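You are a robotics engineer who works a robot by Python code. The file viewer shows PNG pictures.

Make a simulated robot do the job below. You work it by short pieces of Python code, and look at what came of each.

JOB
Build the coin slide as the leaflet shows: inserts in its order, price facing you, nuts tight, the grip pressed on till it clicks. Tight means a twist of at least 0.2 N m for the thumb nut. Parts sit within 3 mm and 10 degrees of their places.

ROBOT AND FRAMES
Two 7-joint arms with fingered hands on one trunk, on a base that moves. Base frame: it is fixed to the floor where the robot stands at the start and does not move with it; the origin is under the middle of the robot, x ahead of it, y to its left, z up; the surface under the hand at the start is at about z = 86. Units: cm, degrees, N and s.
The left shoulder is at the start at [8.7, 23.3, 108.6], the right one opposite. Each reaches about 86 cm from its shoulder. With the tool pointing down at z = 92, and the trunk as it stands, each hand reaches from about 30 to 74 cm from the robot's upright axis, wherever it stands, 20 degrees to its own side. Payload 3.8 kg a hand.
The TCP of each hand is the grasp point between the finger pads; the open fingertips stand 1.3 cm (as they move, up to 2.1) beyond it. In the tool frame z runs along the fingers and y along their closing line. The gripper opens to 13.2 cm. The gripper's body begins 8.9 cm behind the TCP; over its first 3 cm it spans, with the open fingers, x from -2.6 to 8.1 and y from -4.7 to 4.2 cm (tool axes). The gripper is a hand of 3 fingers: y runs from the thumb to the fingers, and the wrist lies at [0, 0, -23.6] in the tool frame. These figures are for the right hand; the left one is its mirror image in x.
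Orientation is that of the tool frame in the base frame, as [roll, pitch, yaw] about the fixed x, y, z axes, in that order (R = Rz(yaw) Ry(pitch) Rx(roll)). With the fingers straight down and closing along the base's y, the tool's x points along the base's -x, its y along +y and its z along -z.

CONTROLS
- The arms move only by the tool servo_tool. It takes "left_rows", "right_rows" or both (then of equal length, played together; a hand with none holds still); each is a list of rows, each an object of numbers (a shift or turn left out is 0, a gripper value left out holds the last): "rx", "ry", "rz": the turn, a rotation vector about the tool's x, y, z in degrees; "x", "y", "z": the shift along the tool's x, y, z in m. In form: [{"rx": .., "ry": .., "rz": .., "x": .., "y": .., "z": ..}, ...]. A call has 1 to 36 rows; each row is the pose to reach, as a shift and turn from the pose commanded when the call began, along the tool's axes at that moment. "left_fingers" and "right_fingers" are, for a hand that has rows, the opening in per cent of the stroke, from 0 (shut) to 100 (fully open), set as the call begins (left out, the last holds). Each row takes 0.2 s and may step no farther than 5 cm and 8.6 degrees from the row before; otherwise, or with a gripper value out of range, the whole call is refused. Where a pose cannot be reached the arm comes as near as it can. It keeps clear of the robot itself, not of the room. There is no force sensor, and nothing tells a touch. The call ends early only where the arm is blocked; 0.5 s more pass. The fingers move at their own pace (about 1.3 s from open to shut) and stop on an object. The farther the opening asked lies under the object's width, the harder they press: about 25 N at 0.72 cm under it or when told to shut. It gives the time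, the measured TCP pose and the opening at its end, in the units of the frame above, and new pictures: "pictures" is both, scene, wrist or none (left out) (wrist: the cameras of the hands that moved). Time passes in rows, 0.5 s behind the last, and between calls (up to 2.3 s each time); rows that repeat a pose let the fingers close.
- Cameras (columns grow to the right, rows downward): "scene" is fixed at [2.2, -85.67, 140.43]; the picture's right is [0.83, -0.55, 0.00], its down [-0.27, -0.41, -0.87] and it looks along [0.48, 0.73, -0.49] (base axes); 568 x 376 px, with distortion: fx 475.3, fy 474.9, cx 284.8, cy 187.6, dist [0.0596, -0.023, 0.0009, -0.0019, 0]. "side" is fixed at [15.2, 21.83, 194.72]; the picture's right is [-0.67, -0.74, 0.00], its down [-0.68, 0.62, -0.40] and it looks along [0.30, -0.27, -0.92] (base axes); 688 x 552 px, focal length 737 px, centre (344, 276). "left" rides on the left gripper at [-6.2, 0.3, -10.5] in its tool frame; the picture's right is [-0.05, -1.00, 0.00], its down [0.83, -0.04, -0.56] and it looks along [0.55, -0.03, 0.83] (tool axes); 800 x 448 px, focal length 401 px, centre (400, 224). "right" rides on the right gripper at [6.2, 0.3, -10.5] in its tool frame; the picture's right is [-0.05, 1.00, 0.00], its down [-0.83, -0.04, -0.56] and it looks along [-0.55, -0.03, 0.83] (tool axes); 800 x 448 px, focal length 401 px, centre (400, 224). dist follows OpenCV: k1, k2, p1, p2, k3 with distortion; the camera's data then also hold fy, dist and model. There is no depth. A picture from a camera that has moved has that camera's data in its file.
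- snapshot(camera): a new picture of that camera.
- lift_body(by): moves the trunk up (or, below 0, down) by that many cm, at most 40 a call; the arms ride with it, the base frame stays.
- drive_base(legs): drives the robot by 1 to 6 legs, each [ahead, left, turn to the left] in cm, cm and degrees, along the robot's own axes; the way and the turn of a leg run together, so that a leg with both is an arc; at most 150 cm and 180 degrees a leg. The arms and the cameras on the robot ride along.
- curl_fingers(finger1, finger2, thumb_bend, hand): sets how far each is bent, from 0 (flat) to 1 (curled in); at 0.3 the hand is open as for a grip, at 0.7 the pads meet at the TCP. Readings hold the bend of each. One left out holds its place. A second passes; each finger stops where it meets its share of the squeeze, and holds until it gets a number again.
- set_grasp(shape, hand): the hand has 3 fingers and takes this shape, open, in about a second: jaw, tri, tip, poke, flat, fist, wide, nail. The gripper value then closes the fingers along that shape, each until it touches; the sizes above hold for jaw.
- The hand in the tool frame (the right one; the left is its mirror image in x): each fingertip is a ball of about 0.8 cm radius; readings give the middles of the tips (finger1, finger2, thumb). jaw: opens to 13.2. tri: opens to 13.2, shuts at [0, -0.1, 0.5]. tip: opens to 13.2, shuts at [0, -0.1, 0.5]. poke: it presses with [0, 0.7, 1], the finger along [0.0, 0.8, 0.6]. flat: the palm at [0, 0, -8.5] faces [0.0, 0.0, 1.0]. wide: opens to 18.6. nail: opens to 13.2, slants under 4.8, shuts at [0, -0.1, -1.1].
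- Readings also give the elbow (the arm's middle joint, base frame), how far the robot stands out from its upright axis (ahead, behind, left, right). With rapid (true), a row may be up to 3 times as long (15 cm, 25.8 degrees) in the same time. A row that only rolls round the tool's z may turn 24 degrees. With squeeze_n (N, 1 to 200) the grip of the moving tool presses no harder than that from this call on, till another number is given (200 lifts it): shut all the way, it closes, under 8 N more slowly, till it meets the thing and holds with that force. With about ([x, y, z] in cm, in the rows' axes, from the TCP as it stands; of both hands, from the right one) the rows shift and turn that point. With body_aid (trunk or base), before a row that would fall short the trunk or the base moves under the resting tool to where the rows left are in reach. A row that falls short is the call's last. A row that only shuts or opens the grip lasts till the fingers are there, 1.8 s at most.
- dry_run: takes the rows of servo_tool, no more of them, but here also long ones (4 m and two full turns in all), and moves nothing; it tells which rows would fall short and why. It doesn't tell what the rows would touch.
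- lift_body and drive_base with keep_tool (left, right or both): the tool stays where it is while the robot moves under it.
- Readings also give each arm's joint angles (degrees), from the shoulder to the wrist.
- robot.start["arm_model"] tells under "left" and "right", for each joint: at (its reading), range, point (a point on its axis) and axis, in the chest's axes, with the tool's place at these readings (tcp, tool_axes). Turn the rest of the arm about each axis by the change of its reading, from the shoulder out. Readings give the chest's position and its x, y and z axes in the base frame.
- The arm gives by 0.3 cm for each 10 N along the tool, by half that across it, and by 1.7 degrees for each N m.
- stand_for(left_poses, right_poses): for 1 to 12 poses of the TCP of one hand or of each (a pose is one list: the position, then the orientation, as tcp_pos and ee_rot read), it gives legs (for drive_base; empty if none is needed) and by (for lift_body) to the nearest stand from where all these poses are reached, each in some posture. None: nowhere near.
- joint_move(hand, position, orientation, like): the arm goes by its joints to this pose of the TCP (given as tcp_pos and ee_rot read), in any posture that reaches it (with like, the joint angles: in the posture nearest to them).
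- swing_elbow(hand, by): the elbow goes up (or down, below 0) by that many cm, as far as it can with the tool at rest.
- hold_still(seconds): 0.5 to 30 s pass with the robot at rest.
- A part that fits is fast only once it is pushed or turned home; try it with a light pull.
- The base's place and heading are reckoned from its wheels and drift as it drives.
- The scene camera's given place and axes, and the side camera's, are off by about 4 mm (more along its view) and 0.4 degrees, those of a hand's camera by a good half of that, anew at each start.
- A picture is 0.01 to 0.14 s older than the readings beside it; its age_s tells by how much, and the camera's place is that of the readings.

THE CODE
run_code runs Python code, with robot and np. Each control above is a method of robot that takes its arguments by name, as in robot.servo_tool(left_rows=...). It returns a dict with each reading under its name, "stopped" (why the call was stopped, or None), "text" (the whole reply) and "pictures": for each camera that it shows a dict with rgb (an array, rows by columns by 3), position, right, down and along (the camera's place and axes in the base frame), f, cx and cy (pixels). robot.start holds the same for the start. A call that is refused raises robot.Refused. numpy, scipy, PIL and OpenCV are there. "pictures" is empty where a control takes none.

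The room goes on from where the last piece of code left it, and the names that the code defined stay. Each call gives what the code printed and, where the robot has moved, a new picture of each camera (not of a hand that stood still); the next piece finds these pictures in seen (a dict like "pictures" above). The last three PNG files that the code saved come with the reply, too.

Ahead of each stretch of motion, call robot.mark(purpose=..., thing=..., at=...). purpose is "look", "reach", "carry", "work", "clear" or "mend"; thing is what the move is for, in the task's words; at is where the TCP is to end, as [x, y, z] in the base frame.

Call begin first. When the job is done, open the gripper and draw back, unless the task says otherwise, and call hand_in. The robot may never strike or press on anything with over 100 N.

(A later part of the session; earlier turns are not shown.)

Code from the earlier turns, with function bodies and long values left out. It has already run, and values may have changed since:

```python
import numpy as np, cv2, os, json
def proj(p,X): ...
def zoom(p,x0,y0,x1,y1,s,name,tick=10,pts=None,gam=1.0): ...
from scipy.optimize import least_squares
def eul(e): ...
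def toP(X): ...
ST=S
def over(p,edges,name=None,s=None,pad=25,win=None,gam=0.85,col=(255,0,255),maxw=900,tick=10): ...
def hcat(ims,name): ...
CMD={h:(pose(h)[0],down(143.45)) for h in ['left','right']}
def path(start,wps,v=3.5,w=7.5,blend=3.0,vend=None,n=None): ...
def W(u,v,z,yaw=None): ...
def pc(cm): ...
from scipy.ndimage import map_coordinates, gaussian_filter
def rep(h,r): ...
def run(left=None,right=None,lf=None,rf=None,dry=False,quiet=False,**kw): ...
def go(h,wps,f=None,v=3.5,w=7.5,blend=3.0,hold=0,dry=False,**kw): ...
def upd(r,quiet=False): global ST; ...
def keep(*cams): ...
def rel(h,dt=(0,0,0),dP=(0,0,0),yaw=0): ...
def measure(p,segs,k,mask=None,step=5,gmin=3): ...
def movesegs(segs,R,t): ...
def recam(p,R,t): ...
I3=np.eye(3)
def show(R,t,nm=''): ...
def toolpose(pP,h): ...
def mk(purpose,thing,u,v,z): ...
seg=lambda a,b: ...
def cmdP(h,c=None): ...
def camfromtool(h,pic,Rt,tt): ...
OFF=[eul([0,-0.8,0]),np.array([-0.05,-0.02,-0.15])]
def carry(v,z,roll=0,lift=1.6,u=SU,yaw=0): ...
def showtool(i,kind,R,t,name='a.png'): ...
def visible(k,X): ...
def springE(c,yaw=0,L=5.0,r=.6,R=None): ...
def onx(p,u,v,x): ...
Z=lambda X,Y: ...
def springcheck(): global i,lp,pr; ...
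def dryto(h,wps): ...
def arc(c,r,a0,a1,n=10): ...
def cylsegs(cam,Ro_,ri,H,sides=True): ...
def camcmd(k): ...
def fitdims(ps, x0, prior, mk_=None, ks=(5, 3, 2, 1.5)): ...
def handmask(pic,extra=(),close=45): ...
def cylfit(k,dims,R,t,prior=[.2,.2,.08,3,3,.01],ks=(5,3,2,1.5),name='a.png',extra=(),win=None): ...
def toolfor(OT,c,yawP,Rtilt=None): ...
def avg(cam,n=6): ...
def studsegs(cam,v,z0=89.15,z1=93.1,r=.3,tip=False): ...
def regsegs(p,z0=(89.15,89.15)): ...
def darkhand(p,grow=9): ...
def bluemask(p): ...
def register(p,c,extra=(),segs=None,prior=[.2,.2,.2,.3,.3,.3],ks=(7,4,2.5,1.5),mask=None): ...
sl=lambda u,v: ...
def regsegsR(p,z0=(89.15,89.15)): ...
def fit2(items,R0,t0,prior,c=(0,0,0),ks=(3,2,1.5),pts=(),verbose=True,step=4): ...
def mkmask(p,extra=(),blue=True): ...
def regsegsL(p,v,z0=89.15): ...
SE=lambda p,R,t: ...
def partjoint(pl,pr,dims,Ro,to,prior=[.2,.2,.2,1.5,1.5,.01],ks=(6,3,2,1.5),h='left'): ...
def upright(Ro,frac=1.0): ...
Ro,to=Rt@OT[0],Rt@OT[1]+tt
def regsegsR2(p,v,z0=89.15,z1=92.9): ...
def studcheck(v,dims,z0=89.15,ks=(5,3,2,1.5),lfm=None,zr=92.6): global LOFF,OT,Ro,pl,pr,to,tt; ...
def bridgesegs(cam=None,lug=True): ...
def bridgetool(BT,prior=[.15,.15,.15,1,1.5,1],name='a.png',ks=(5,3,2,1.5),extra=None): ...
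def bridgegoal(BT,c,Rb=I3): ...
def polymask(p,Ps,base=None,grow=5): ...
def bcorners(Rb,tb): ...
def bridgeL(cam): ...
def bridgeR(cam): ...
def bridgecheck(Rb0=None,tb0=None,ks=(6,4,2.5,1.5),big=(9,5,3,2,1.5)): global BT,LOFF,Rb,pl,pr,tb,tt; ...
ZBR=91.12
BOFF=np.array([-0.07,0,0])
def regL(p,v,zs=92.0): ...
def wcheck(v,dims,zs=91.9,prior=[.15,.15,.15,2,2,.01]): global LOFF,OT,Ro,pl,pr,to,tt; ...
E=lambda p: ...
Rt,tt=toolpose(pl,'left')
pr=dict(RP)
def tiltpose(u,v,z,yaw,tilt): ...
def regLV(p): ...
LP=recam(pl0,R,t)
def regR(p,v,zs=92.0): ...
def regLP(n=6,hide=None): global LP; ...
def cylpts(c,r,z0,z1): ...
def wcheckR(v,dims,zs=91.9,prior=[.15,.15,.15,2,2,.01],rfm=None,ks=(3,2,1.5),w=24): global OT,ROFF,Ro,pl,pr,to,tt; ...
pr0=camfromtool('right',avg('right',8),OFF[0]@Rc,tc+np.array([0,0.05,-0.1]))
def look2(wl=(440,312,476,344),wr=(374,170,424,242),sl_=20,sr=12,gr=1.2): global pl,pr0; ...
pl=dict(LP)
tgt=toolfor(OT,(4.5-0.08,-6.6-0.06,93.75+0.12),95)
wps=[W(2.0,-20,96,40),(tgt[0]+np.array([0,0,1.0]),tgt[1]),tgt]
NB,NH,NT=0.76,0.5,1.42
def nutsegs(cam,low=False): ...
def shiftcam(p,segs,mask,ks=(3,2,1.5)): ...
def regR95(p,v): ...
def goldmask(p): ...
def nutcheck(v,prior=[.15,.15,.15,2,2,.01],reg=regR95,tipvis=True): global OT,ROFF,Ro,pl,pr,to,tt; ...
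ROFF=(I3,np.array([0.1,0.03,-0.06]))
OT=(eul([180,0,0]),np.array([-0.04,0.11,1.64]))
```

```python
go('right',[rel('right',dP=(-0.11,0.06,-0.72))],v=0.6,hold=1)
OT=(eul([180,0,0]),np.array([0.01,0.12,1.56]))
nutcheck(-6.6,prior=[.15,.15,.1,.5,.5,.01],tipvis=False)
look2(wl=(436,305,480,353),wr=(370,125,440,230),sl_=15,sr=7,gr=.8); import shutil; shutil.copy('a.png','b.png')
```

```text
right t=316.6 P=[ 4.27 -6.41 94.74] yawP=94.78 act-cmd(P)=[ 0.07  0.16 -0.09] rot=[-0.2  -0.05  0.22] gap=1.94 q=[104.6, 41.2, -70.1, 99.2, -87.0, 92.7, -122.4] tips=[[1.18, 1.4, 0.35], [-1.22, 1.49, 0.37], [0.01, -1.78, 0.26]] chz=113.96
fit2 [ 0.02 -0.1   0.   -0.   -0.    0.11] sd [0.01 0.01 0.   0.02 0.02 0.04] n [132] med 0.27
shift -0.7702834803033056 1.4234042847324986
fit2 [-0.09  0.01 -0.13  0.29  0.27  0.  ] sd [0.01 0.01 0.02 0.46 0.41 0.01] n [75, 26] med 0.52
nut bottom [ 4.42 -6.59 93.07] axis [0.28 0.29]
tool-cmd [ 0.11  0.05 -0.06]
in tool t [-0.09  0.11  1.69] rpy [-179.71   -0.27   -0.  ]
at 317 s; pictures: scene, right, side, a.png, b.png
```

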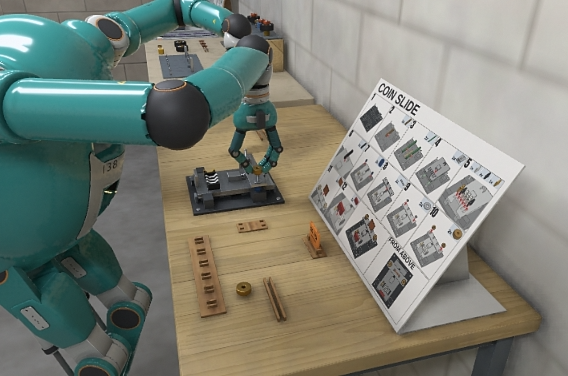

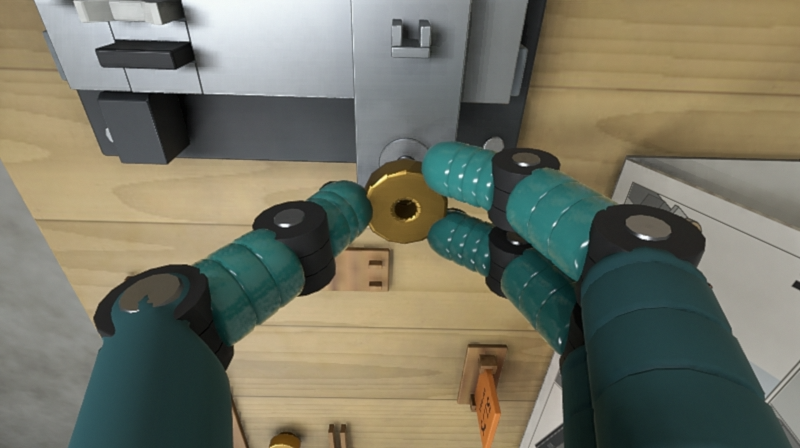

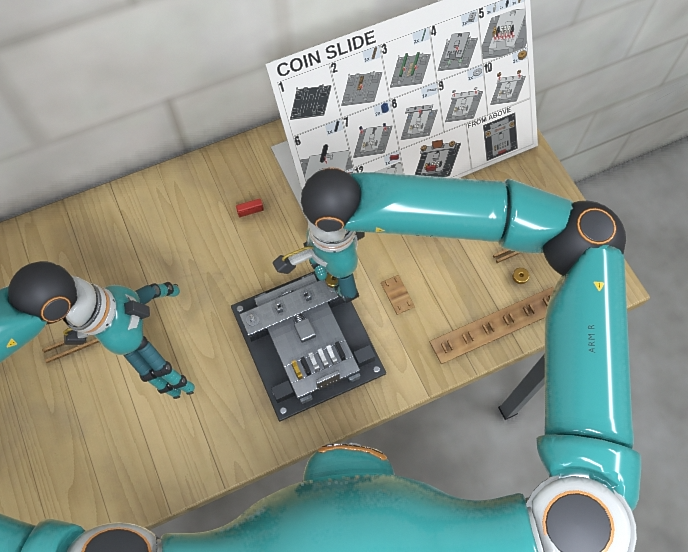

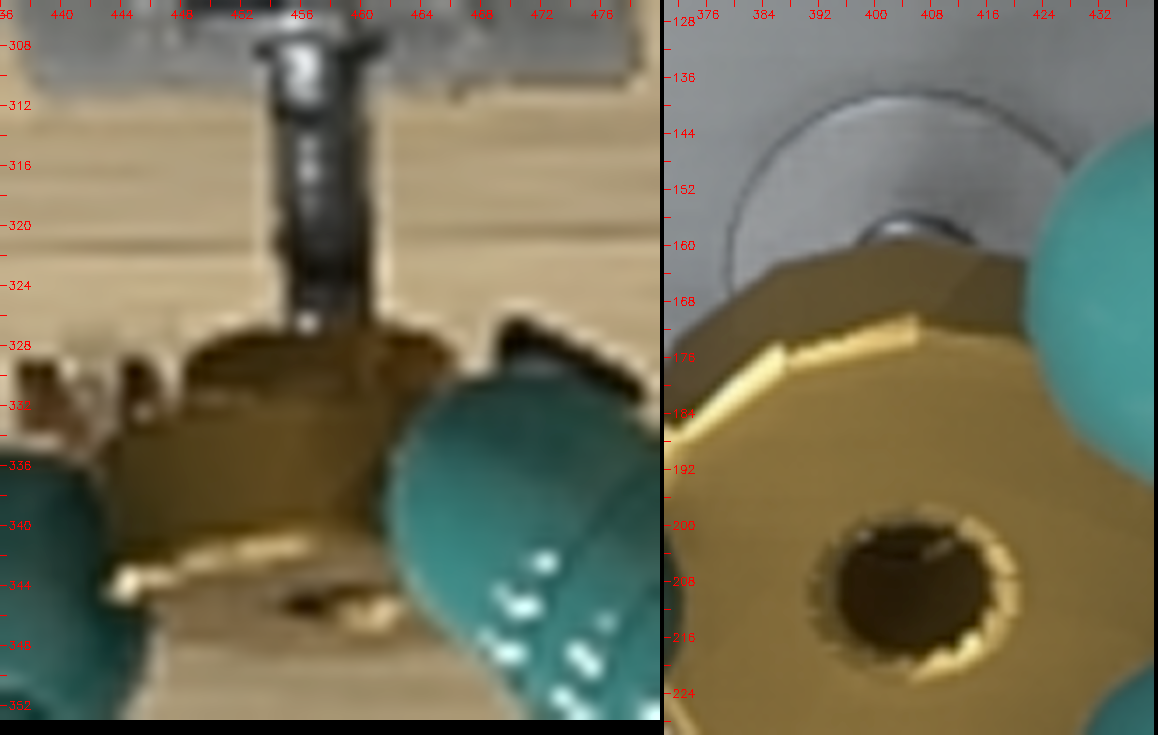

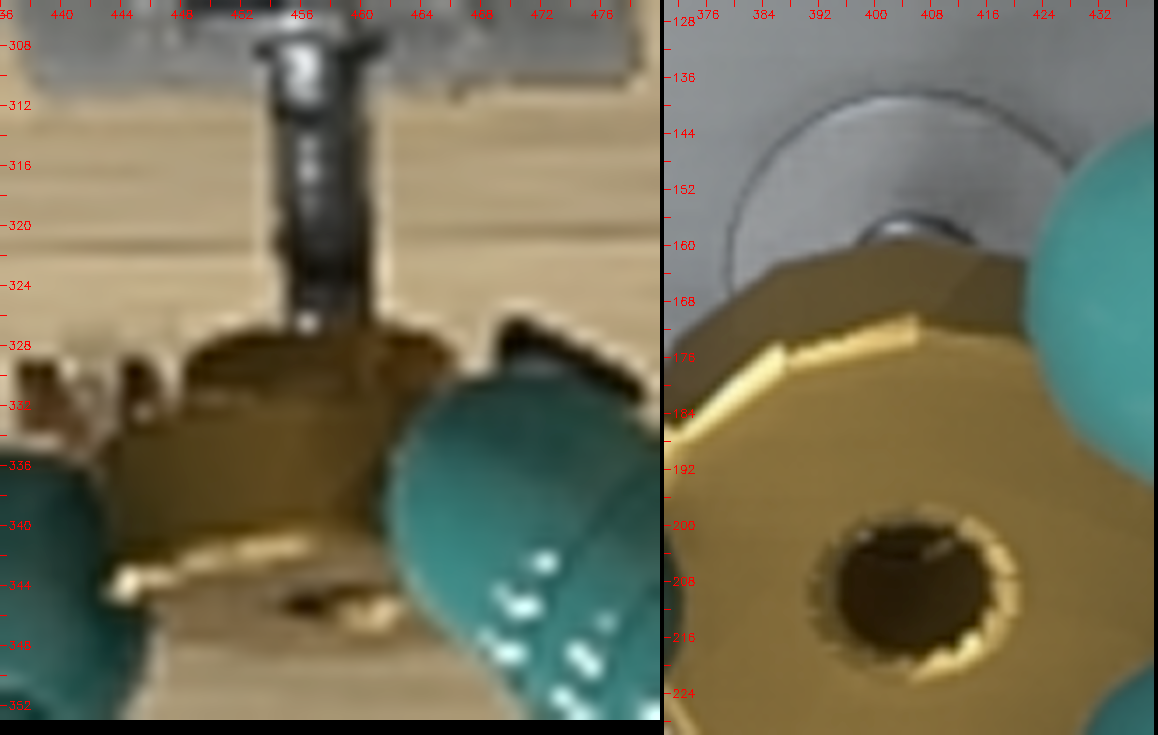

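```python
a=rel('right',dP=(0.035,-0.055,0)); b=rel('right',dP=(0.035,-0.055,-0.35))
run(right=[a]+path(a,[b],0.15)+[b])
print(ST['right_fingertips'])
look2(wl=(436,305,480,353),wr=(355,125,455,250),sl_=15,sr=6,gr=.8)
```

```text
right t=318.1 P=[ 4.33 -6.62 94.48] yawP=94.86 act-cmd(P)=[ 0.1  0.  -0. ] rot=[-0.2  -0.07  0.14] gap=1.94 q=[104.3, 41.3, -70.2, 99.1, -87.2, 92.5, -122.7] tips=[[1.18, 1.4, 0.35], [-1.22, 1.49, 0.37], [0.01, -1.78, 0.26]] chz=113.96
[[1.18, 1.4, 0.35], [-1.22, 1.49, 0.37], [0.01, -1.78, 0.26]]
at 318 s; pictures: scene, side, a.png
```

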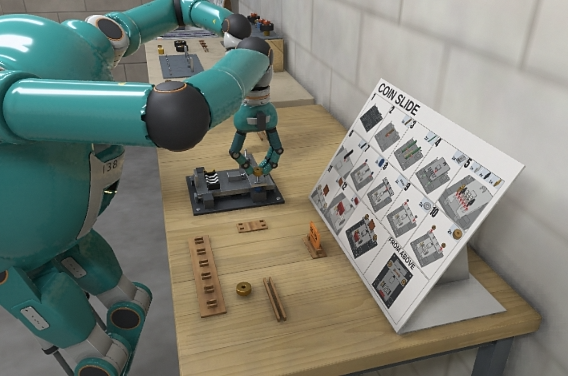

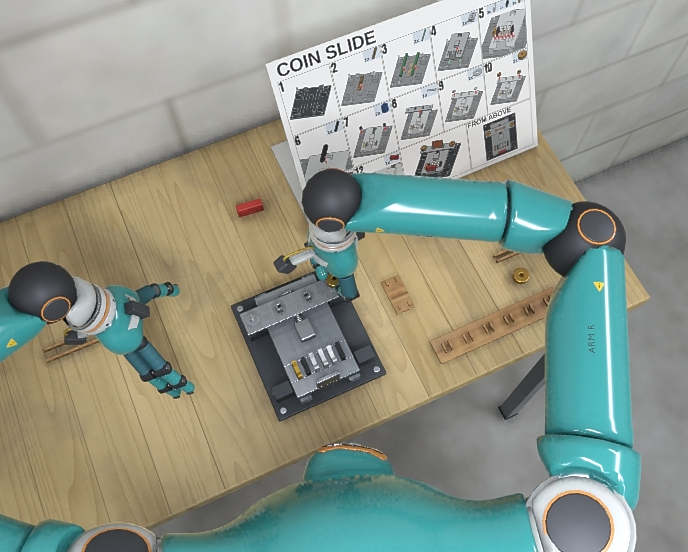

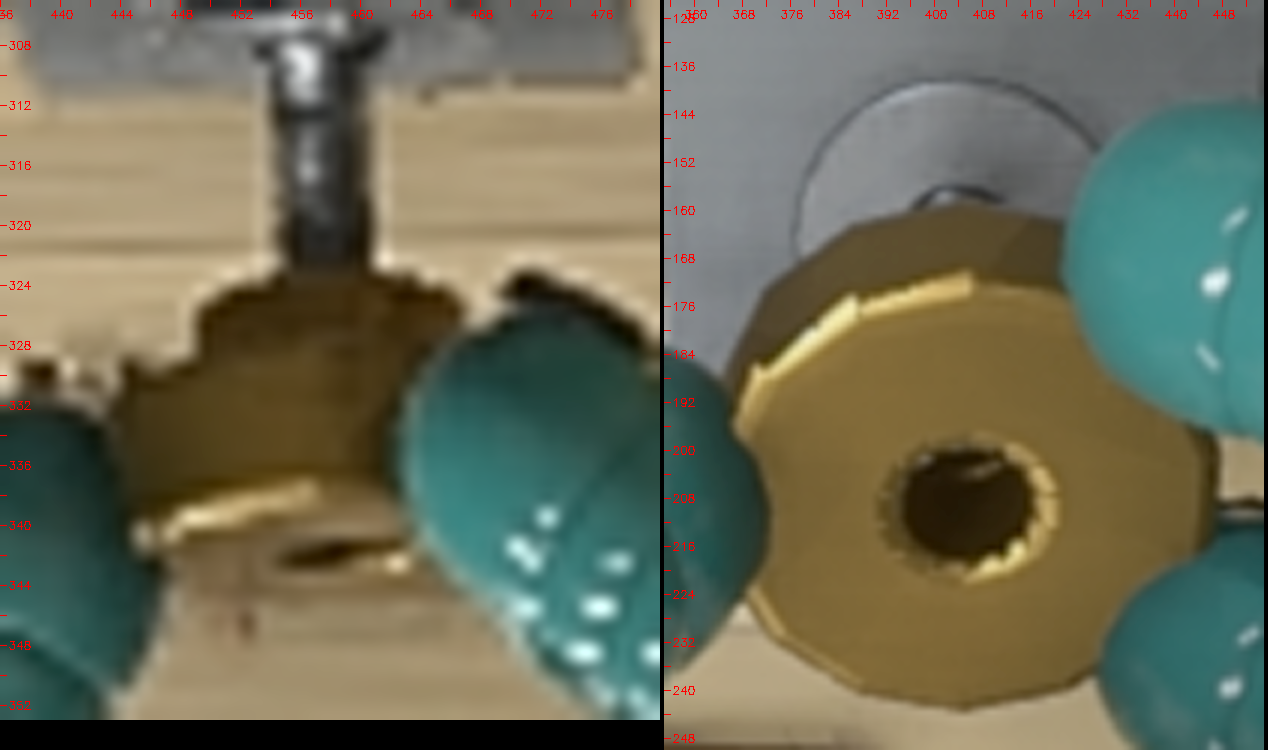

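```python
mk('work','thumb nut',4.3,-6.6,94.2)
go('right',[rel('right',dP=(0,0,-0.25))],v=0.15,hold=1)
print(ST['right_fingertips'])
look2(wl=(436,305,480,353),wr=(355,125,455,250),sl_=15,sr=6,gr=.8)
```

```text
right t=319.1 P=[ 4.42 -6.59 94.19] yawP=94.80 act-cmd(P)=[ 0.19  0.04 -0.04] rot=[-0.28 -0.08  0.2 ] gap=1.87 q=[104.0, 41.2, -70.4, 99.1, -87.6, 92.3, -122.6] tips=[[1.18, 1.4, 0.35], [-1.22, 1.49, 0.37], [0.01, -1.78, 0.26]] chz=113.96
[[1.18, 1.4, 0.35], [-1.22, 1.49, 0.37], [0.01, -1.78, 0.26]]
at 319 s; pictures: scene, right, side, a.png
```

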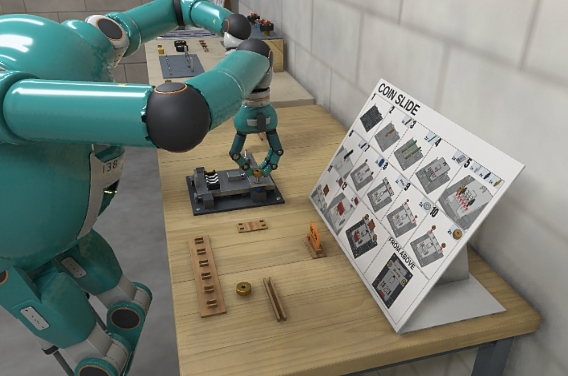

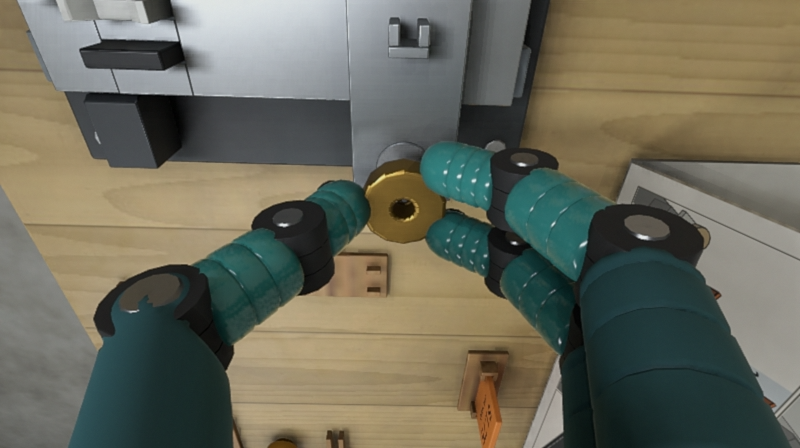

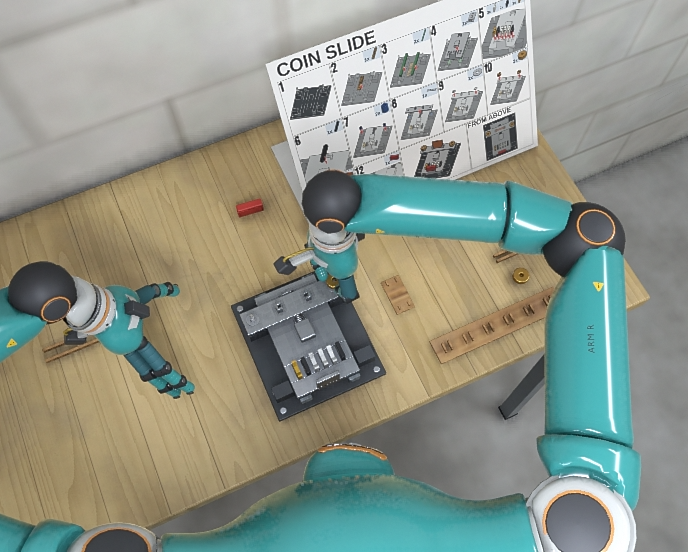

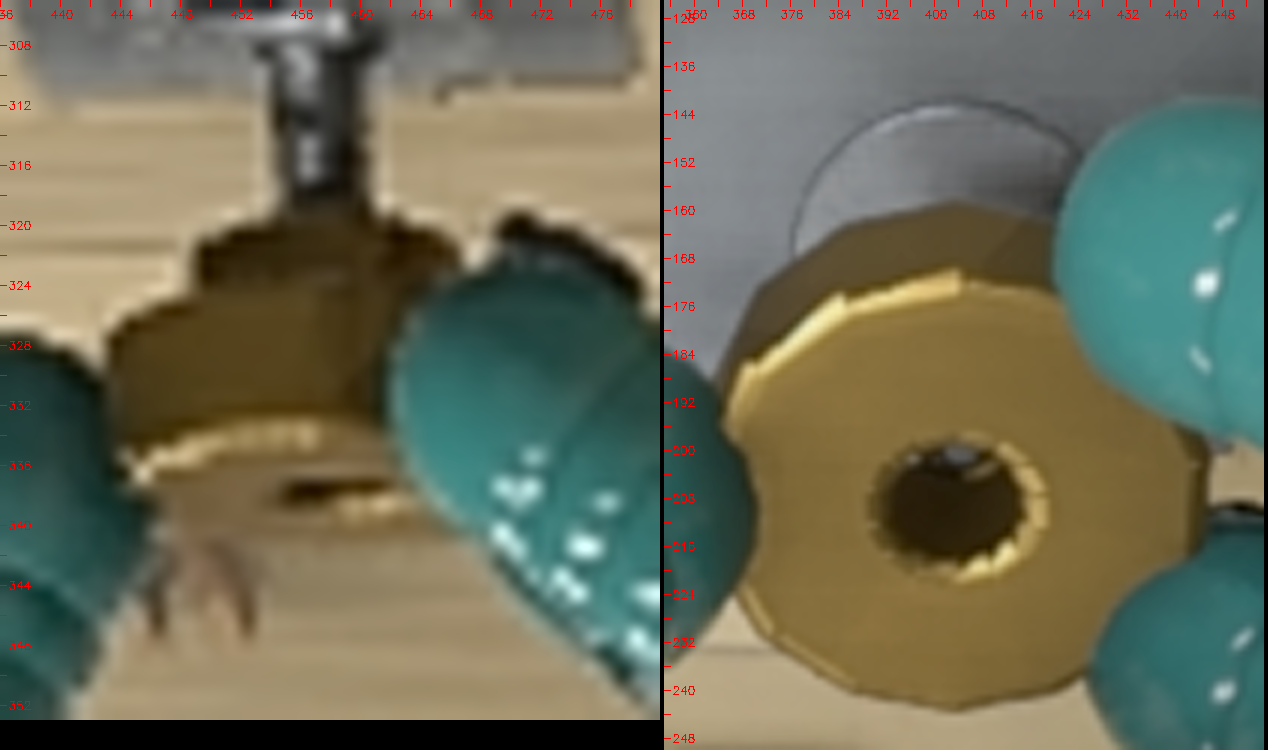

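```python
def nutrow(c0=449,c1=454,r0=298,r1=345,n=6):
    p=avg('left',n); g=p['rgb'].astype(float); 
    return p
def track(p,ref,win,rng=(-3,3,-25,5)):
    a=cv2.resize(ref['rgb'][win[1]:win[3],win[0]:win[2]],None,fx=6,fy=6,interpolation=cv2.INTER_CUBIC)
    b=cv2.resize(p['rgb'][win[1]+rng[2]:win[3]+rng[3],win[0]+rng[0]:win[2]+rng[1]],None,fx=6,fy=6,interpolation=cv2.INTER_CUBIC)
    m=cv2.matchTemplate(b,a,cv2.TM_CCOEFF_NORMED); j,i=np.unravel_index(m.argmax(),m.shape); return round(i/6+rng[0],2),round(j/6+rng[2],2),round(float(m.max()),2)
ref=dict(pl)
go('right',[rel('right',dP=(-0.03,0,-0.42))],v=0.17,hold=1)
print(ST['right_fingertips'])
look2(wl=(436,298,480,346),wr=(355,125,455,250),sl_=15,sr=6,gr=.8)
print(track(pl,ref,(446,324,464,340)))
```

```text
right t=320.4 P=[ 4.27 -6.6  93.79] yawP=94.71 act-cmd(P)=[ 0.07  0.02 -0.02] rot=[-0.32 -0.03  0.29] gap=1.87 q=[103.7, 41.1, -70.6, 99.1, -87.9, 92.0, -122.6] tips=[[1.18, 1.4, 0.35], [-1.22, 1.49, 0.37], [0.01, -1.78, 0.26]] chz=113.96
[[1.18, 1.4, 0.35], [-1.22, 1.49, 0.37], [0.01, -1.78, 0.26]]
(np.float64(-0.17), np.float64(-4.0), 0.96)
at 320 s; pictures: scene, right, side, a.png
```

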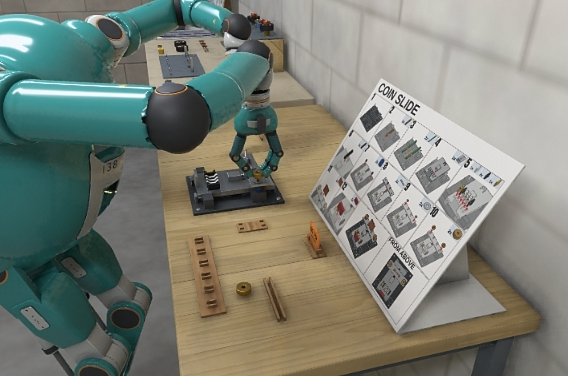

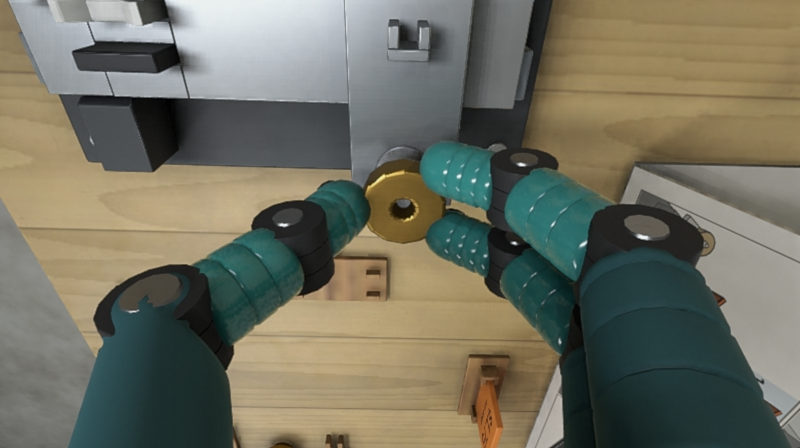

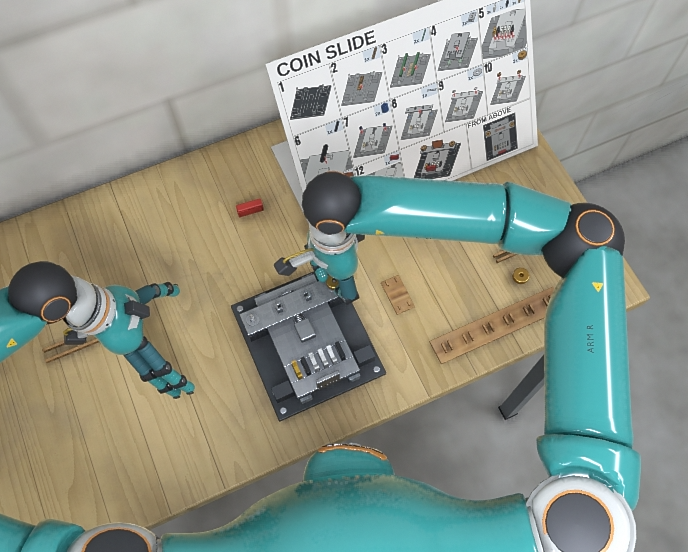

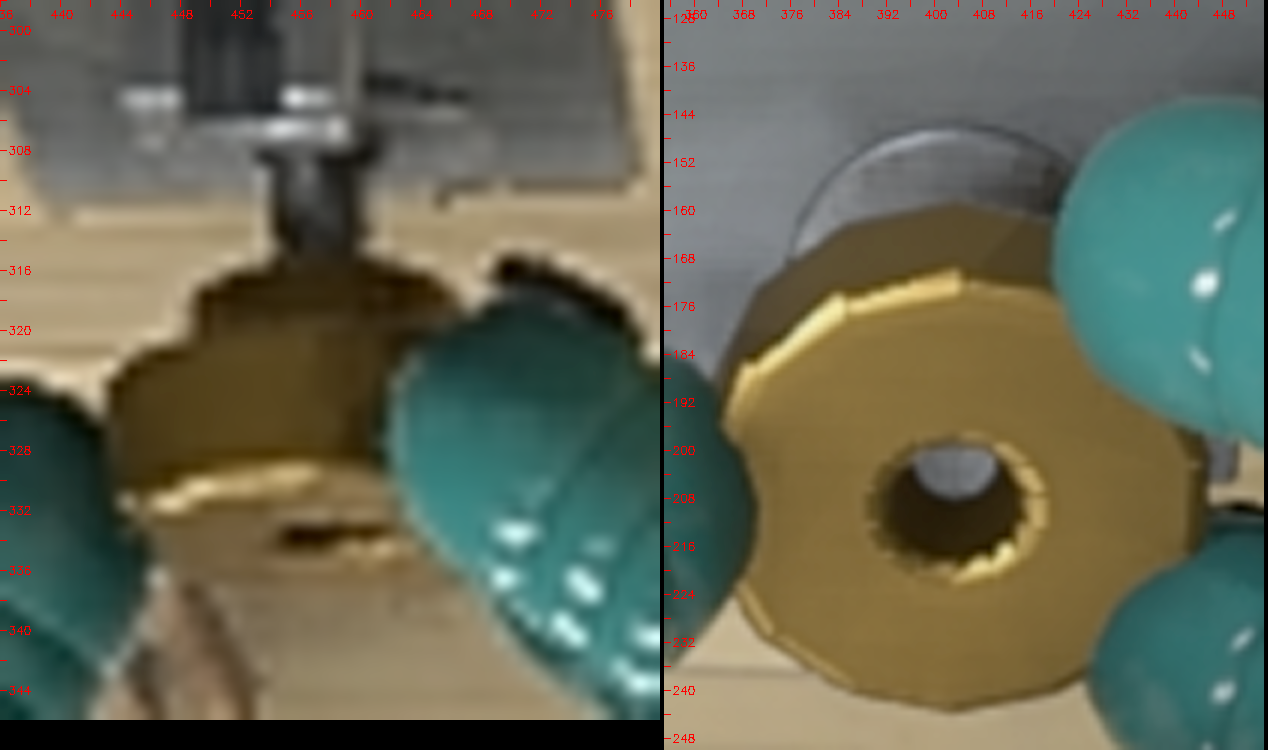

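```python
ref=dict(pl)
go('right',[rel('right',dP=(0,0,-0.45))],v=0.18,hold=1)
print(ST['right_fingertips'])
look2(wl=(436,298,480,346),wr=(355,125,455,250),sl_=15,sr=6,gr=.8)
print(track(pl,ref,(446,320,464,336)),track(pl,ref,(466,314,480,330)))
```

```text
right t=321.7 P=[ 4.34 -6.47 93.33] yawP=94.82 act-cmd(P)=[ 0.14  0.15 -0.03] rot=[-0.25 -0.    0.18] gap=1.9 q=[103.4, 40.9, -70.9, 99.2, -88.3, 91.7, -122.5] tips=[[1.18, 1.4, 0.35], [-1.22, 1.49, 0.37], [0.01, -1.78, 0.26]] chz=113.96
[[1.18, 1.4, 0.35], [-1.22, 1.49, 0.37], [0.01, -1.78, 0.26]]
(np.float64(-0.5), np.float64(-5.17), 0.83) (np.float64(-0.5), np.float64(-5.5), 0.9)
at 322 s; pictures: scene, right, side, a.png
```

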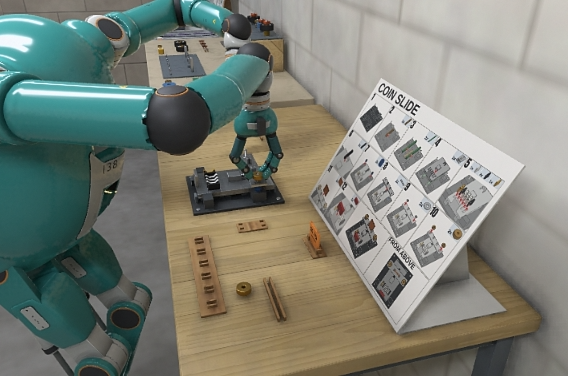

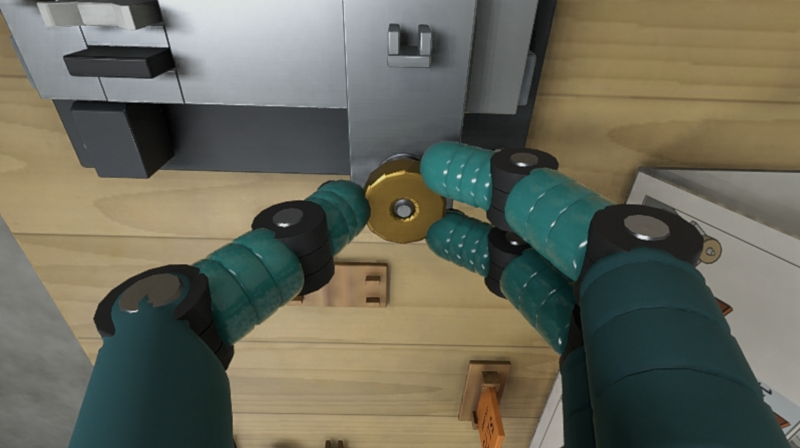

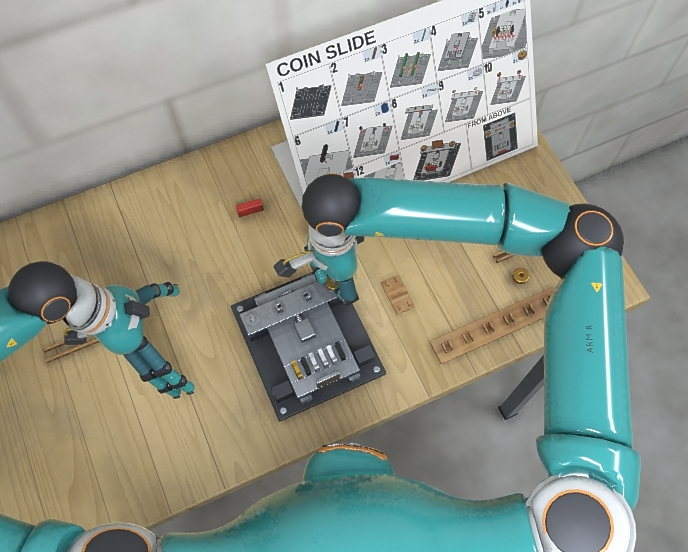

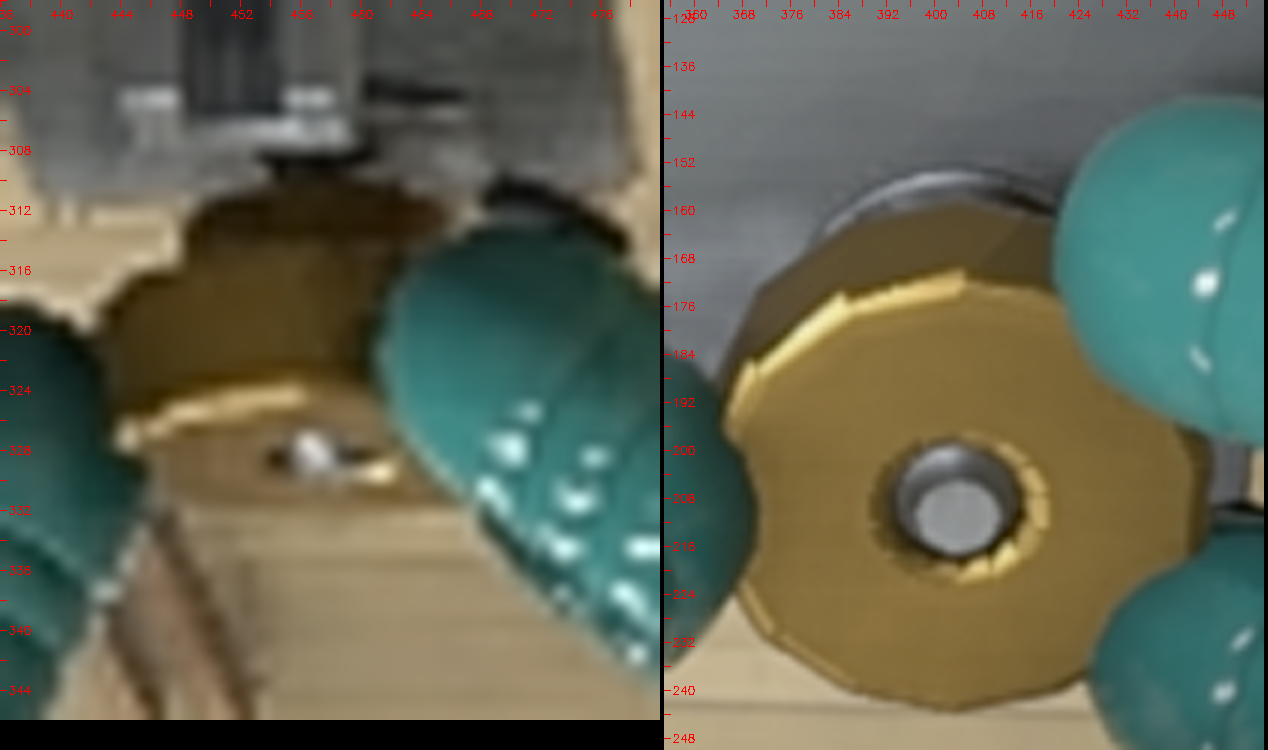

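```python
ref=dict(pl); refR=dict(pr0)
go('right',[rel('right',dP=(0,0,-0.42))],v=0.17,hold=1)
print(ST['right_fingertips'])
look2(wl=(436,296,480,344),wr=(355,125,455,250),sl_=15,sr=6,gr=.8)
print(track(pl,ref,(446,318,460,333)),track(pl,ref,(464,314,480,330)))
```

```text
right t=323.2 P=[ 4.43 -6.44 93.31] yawP=94.71 act-cmd(P)=[0.23 0.18 0.37] rot=[-0.35 -0.16  0.29] gap=1.94 q=[103.2, 40.8, -70.9, 99.2, -88.5, 91.5, -122.6] tips=[[1.18, 1.33, 0.35], [-1.16, 1.4, 0.39], [0.01, -1.78, 0.26]] chz=113.97
[[1.18, 1.33, 0.35], [-1.16, 1.4, 0.39], [0.01, -1.78, 0.26]]
(np.float64(0.5), np.float64(0.17), 0.98) (np.float64(0.17), np.float64(-1.0), 0.97)
at 323 s; pictures: scene, side, a.png
```

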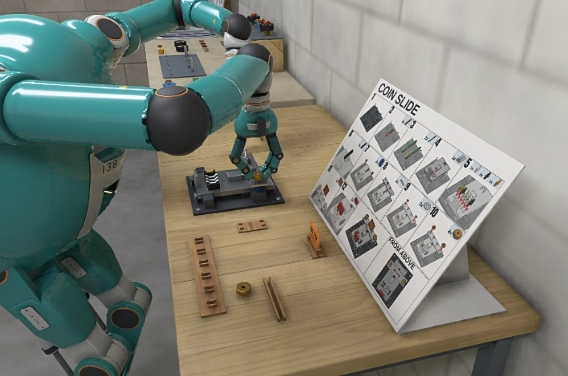

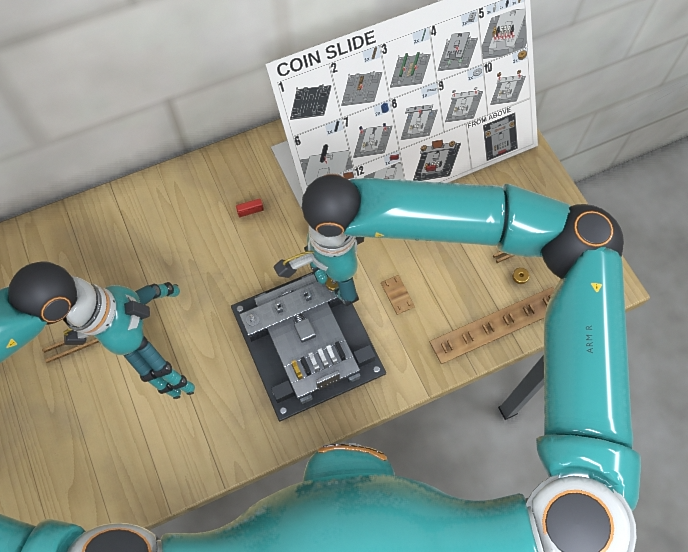

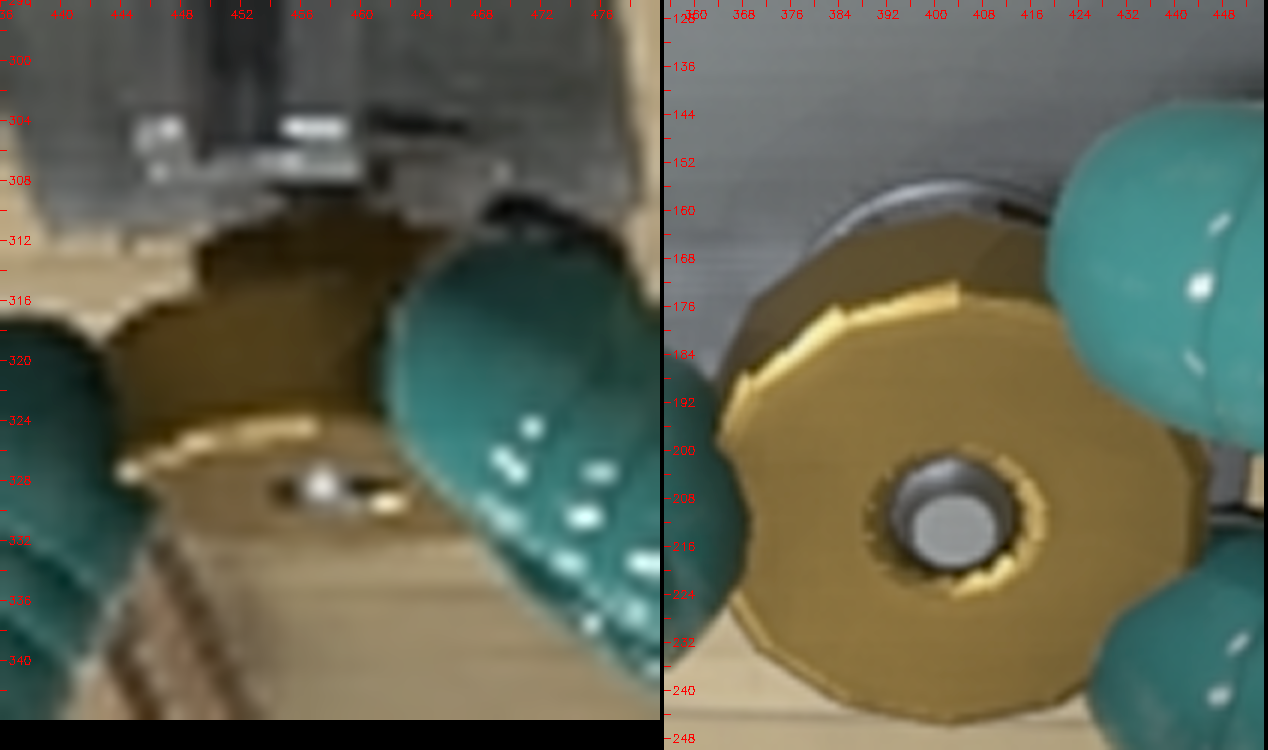

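```python
print(ST["right joints allow a turn about the tool's z of"])
def rollrows(ang,step=24.0,dz=0.0):
    tot=abs(ang)/step; N=int(np.ceil(tot+1.2)); t=np.linspace(0,N,400); sp=np.minimum(1,np.minimum(t,N-t)/1.2+1e-6); cs=np.r_[0,np.cumsum((sp[1:]+sp[:-1])/2)]; cs/=cs[-1]
    f=np.interp(np.arange(1,N+1),t,cs); f[-1]=1
    return [({'rz':float(ang*x),'z':float(dz*x/100)} if dz else {'rz':float(ang*x)}) for x in f]
def roll(ang,step=23.5,dz=0.0,pre=0,f=None,dry=False,**kw):
    rows=[{'rz':0.0}]*pre+rollrows(ang,step,dz)
    if dry: r=robot.dry_run(right_rows=rows); print(r['text'][:400]); return
    if f is not None: kw['right_fingers']=float(f)
    r=upd(robot.servo_tool(right_rows=rows,pictures='wrist',**kw)); p,Rm=CMD['right']
    CMD['right']=(p+Rm[:,2]*dz,Rm@eul([0,0,ang])); rep('right',r)
    if r.get('stopped'): print(r['text'])
    return r
roll(285,16,dry=True)
ref=dict(pl); refR=dict(pr0)
roll(285,16)
look2(wl=(436,296,480,344),wr=(355,125,455,250),sl_=15,sr=6,gr=.8)
```

```text
[290.0, -50.0]
every row is in reach
right fingertips at the last pose, as now bent (base frame): [[47.1, -4.9, 92.5], [49.2, -5.9, 92.5], [46.7, -8.2, 92.6]]
right t=327.6 P=[ 4.3  -6.5  93.17] yawP=170.29 act-cmd(P)=[0.1  0.13 0.23] rot=[-0.05 -0.22 -0.29] gap=1.92 q=[106.4, 42.0, -75.6, 99.3, -85.8, 87.7, 161.5] tips=[[1.18, 1.33, 0.35], [-1.16, 1.4, 0.39], [0.01, -1.78, 0.26]] chz=114.0
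at 328 s; pictures: scene, right, side, a.png
```

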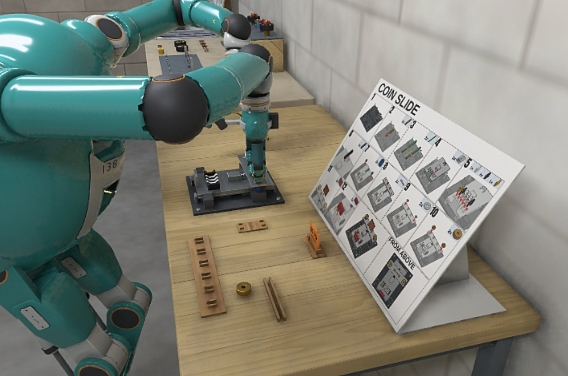

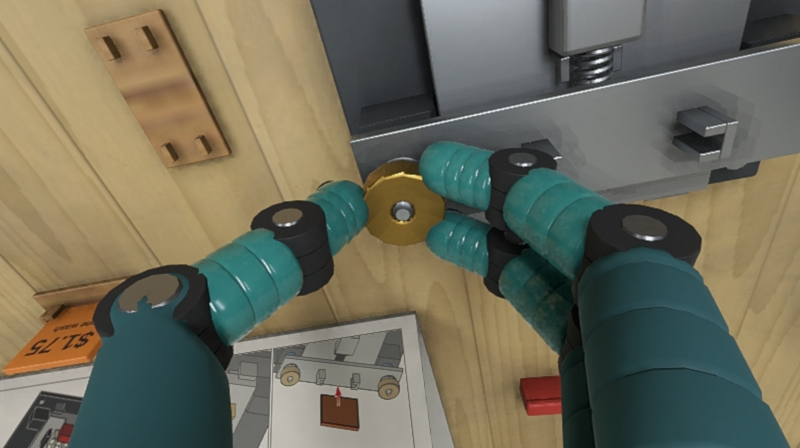

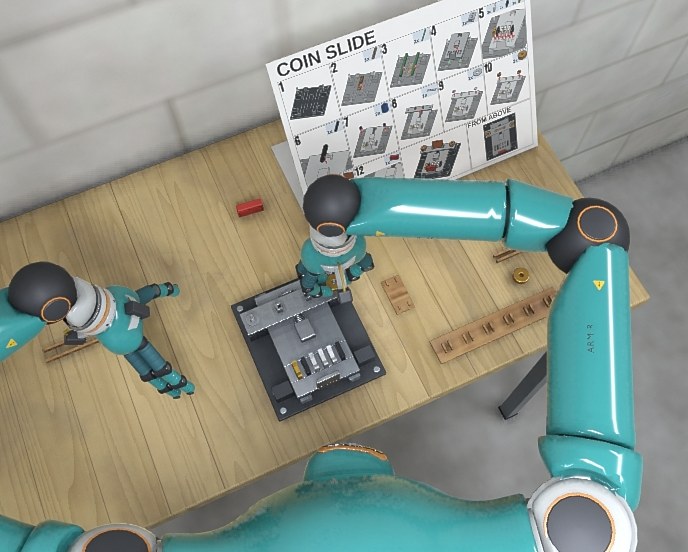

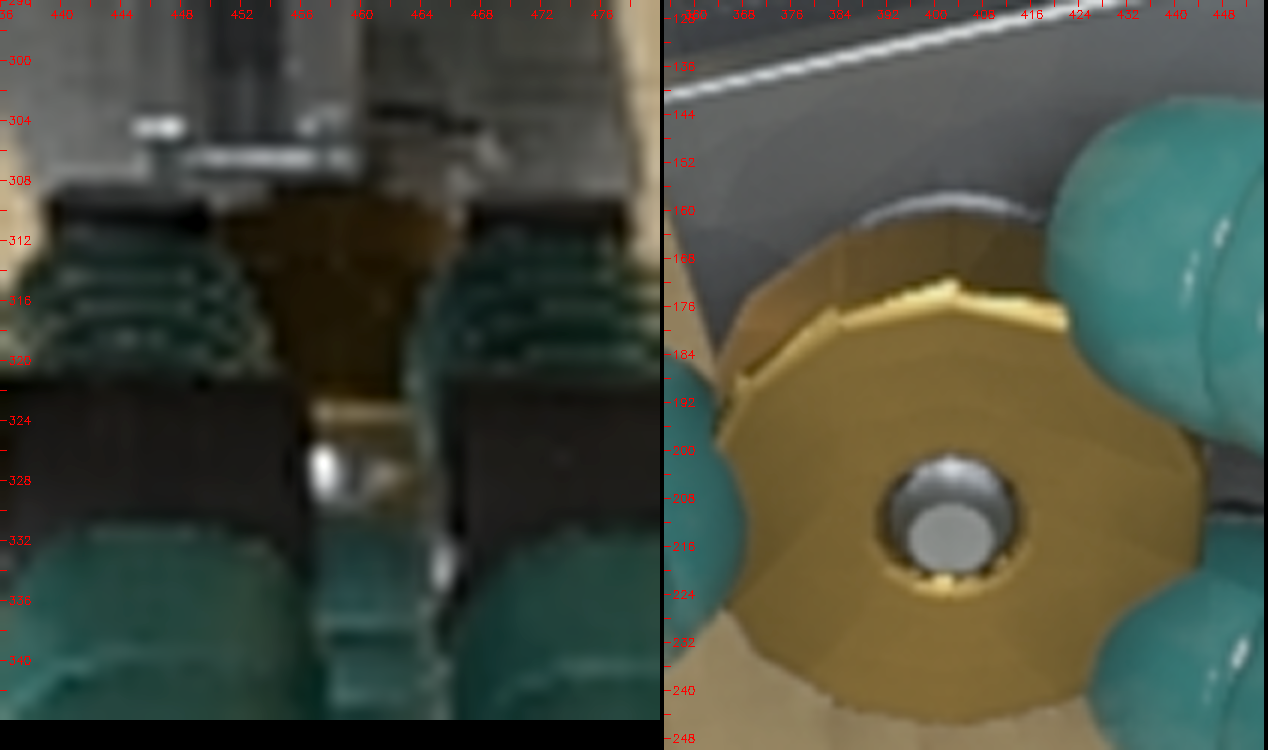

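```python
roll(-325,pre=1,f=pc(3.1))
look2(wl=(436,296,480,344),wr=(320,115,480,265),sl_=15,sr=5,gr=.8)
```

```text
right t=332.0 P=[ 4.27 -6.5  92.87] yawP=134.97 act-cmd(P)=[ 0.06  0.12 -0.07] rot=[-0.2   0.04  0.03] gap=2.86 q=[102.7, 40.8, -70.6, 99.5, -88.9, 91.6, -162.7] tips=[[1.18, 2.28, 0.44], [-1.2, 2.27, 0.53], [0.02, -2.4, 0.48]] chz=113.89
at 332 s; pictures: scene, right, side, a.png
```

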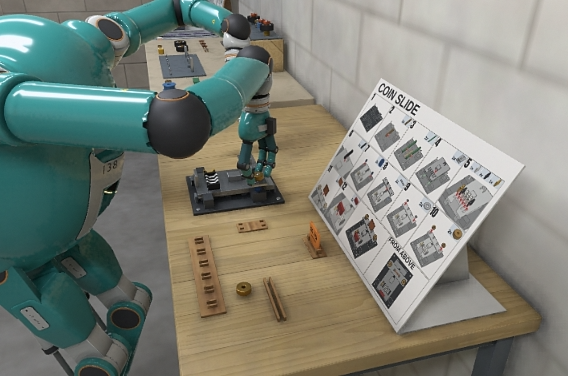

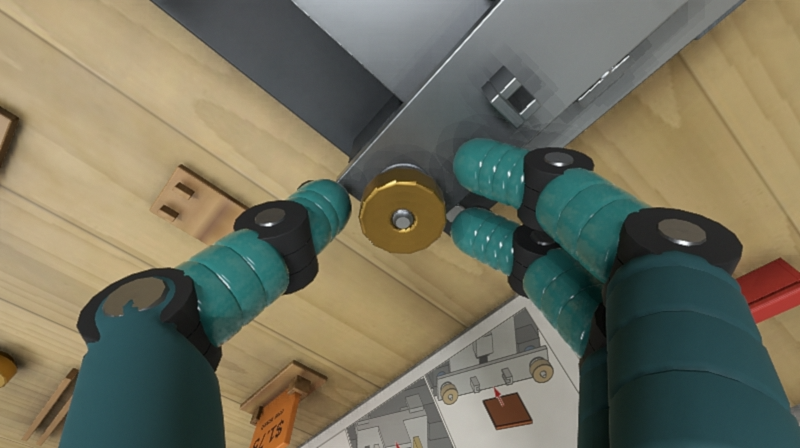

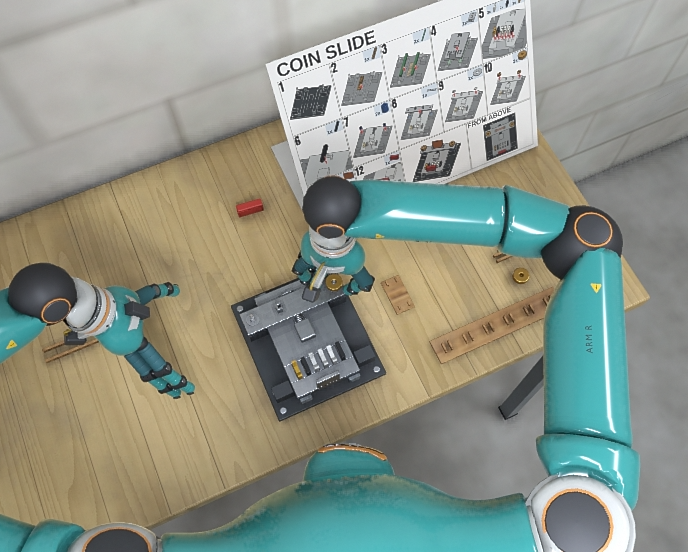

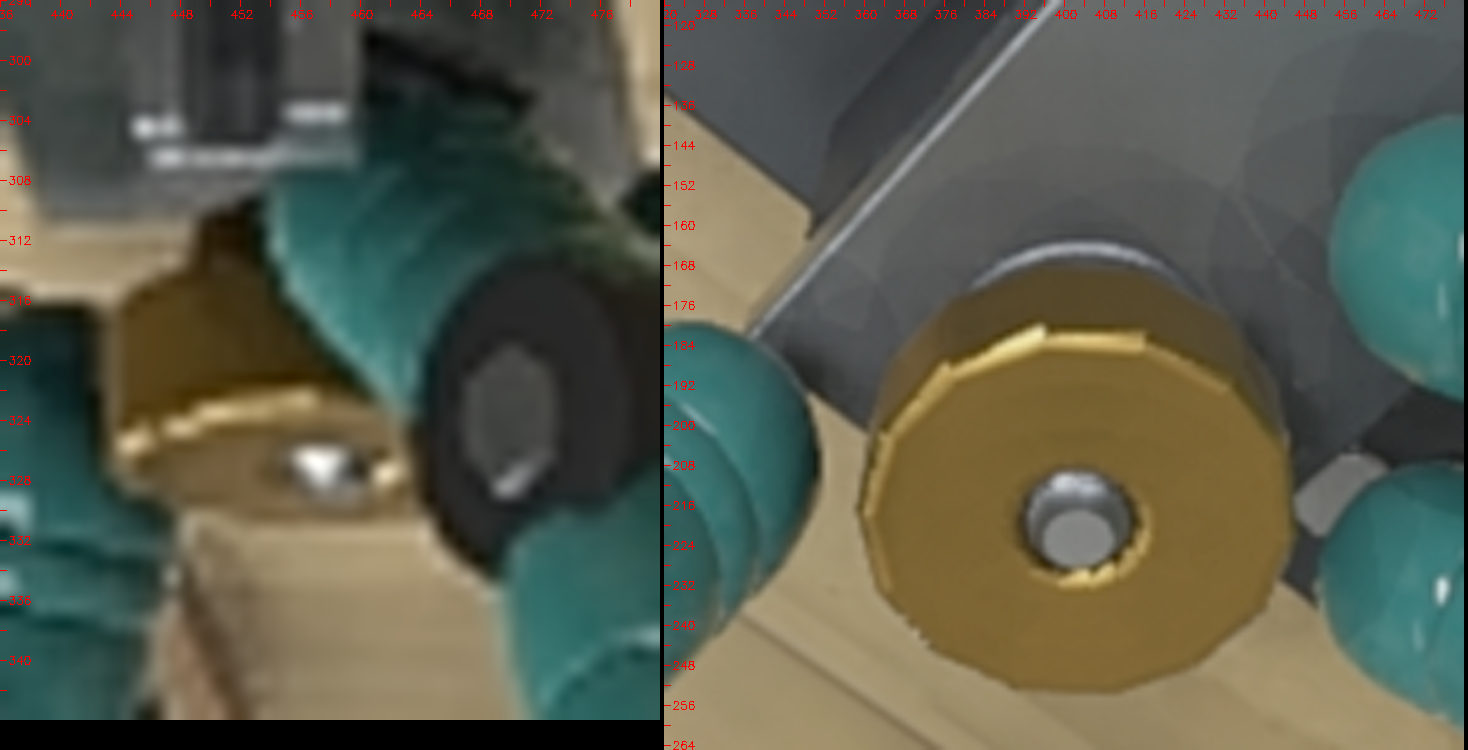

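```python
def nutpics(tag=''):
    global pl,pr0
    pr0=avg('right',4); pl=avg('left',8); return zoom(pr0,345,145,460,265,5,None,gam=.8,tick=5),zoom(pl,440,300,476,338,15,None,tick=2)
A0=nutpics()
roll(325,pre=2,f=0,squeeze_n=14)
A1=nutpics()
hcat([A0[0],A1[0],A1[1]],'a.png')
```

```text
right t=337.1 P=[ 4.27 -6.52 92.81] yawP=169.96 act-cmd(P)=[ 0.06  0.1  -0.13] rot=[-0.12  0.16  0.04] gap=1.61 q=[106.4, 42.0, -75.5, 99.4, -85.7, 87.8, 162.1] tips=[[1.18, 1.21, 0.56], [-1.24, 1.47, 0.55], [-0.01, -1.77, 0.44]] chz=113.78
at 337 s; pictures: scene, right, side, a.png
```

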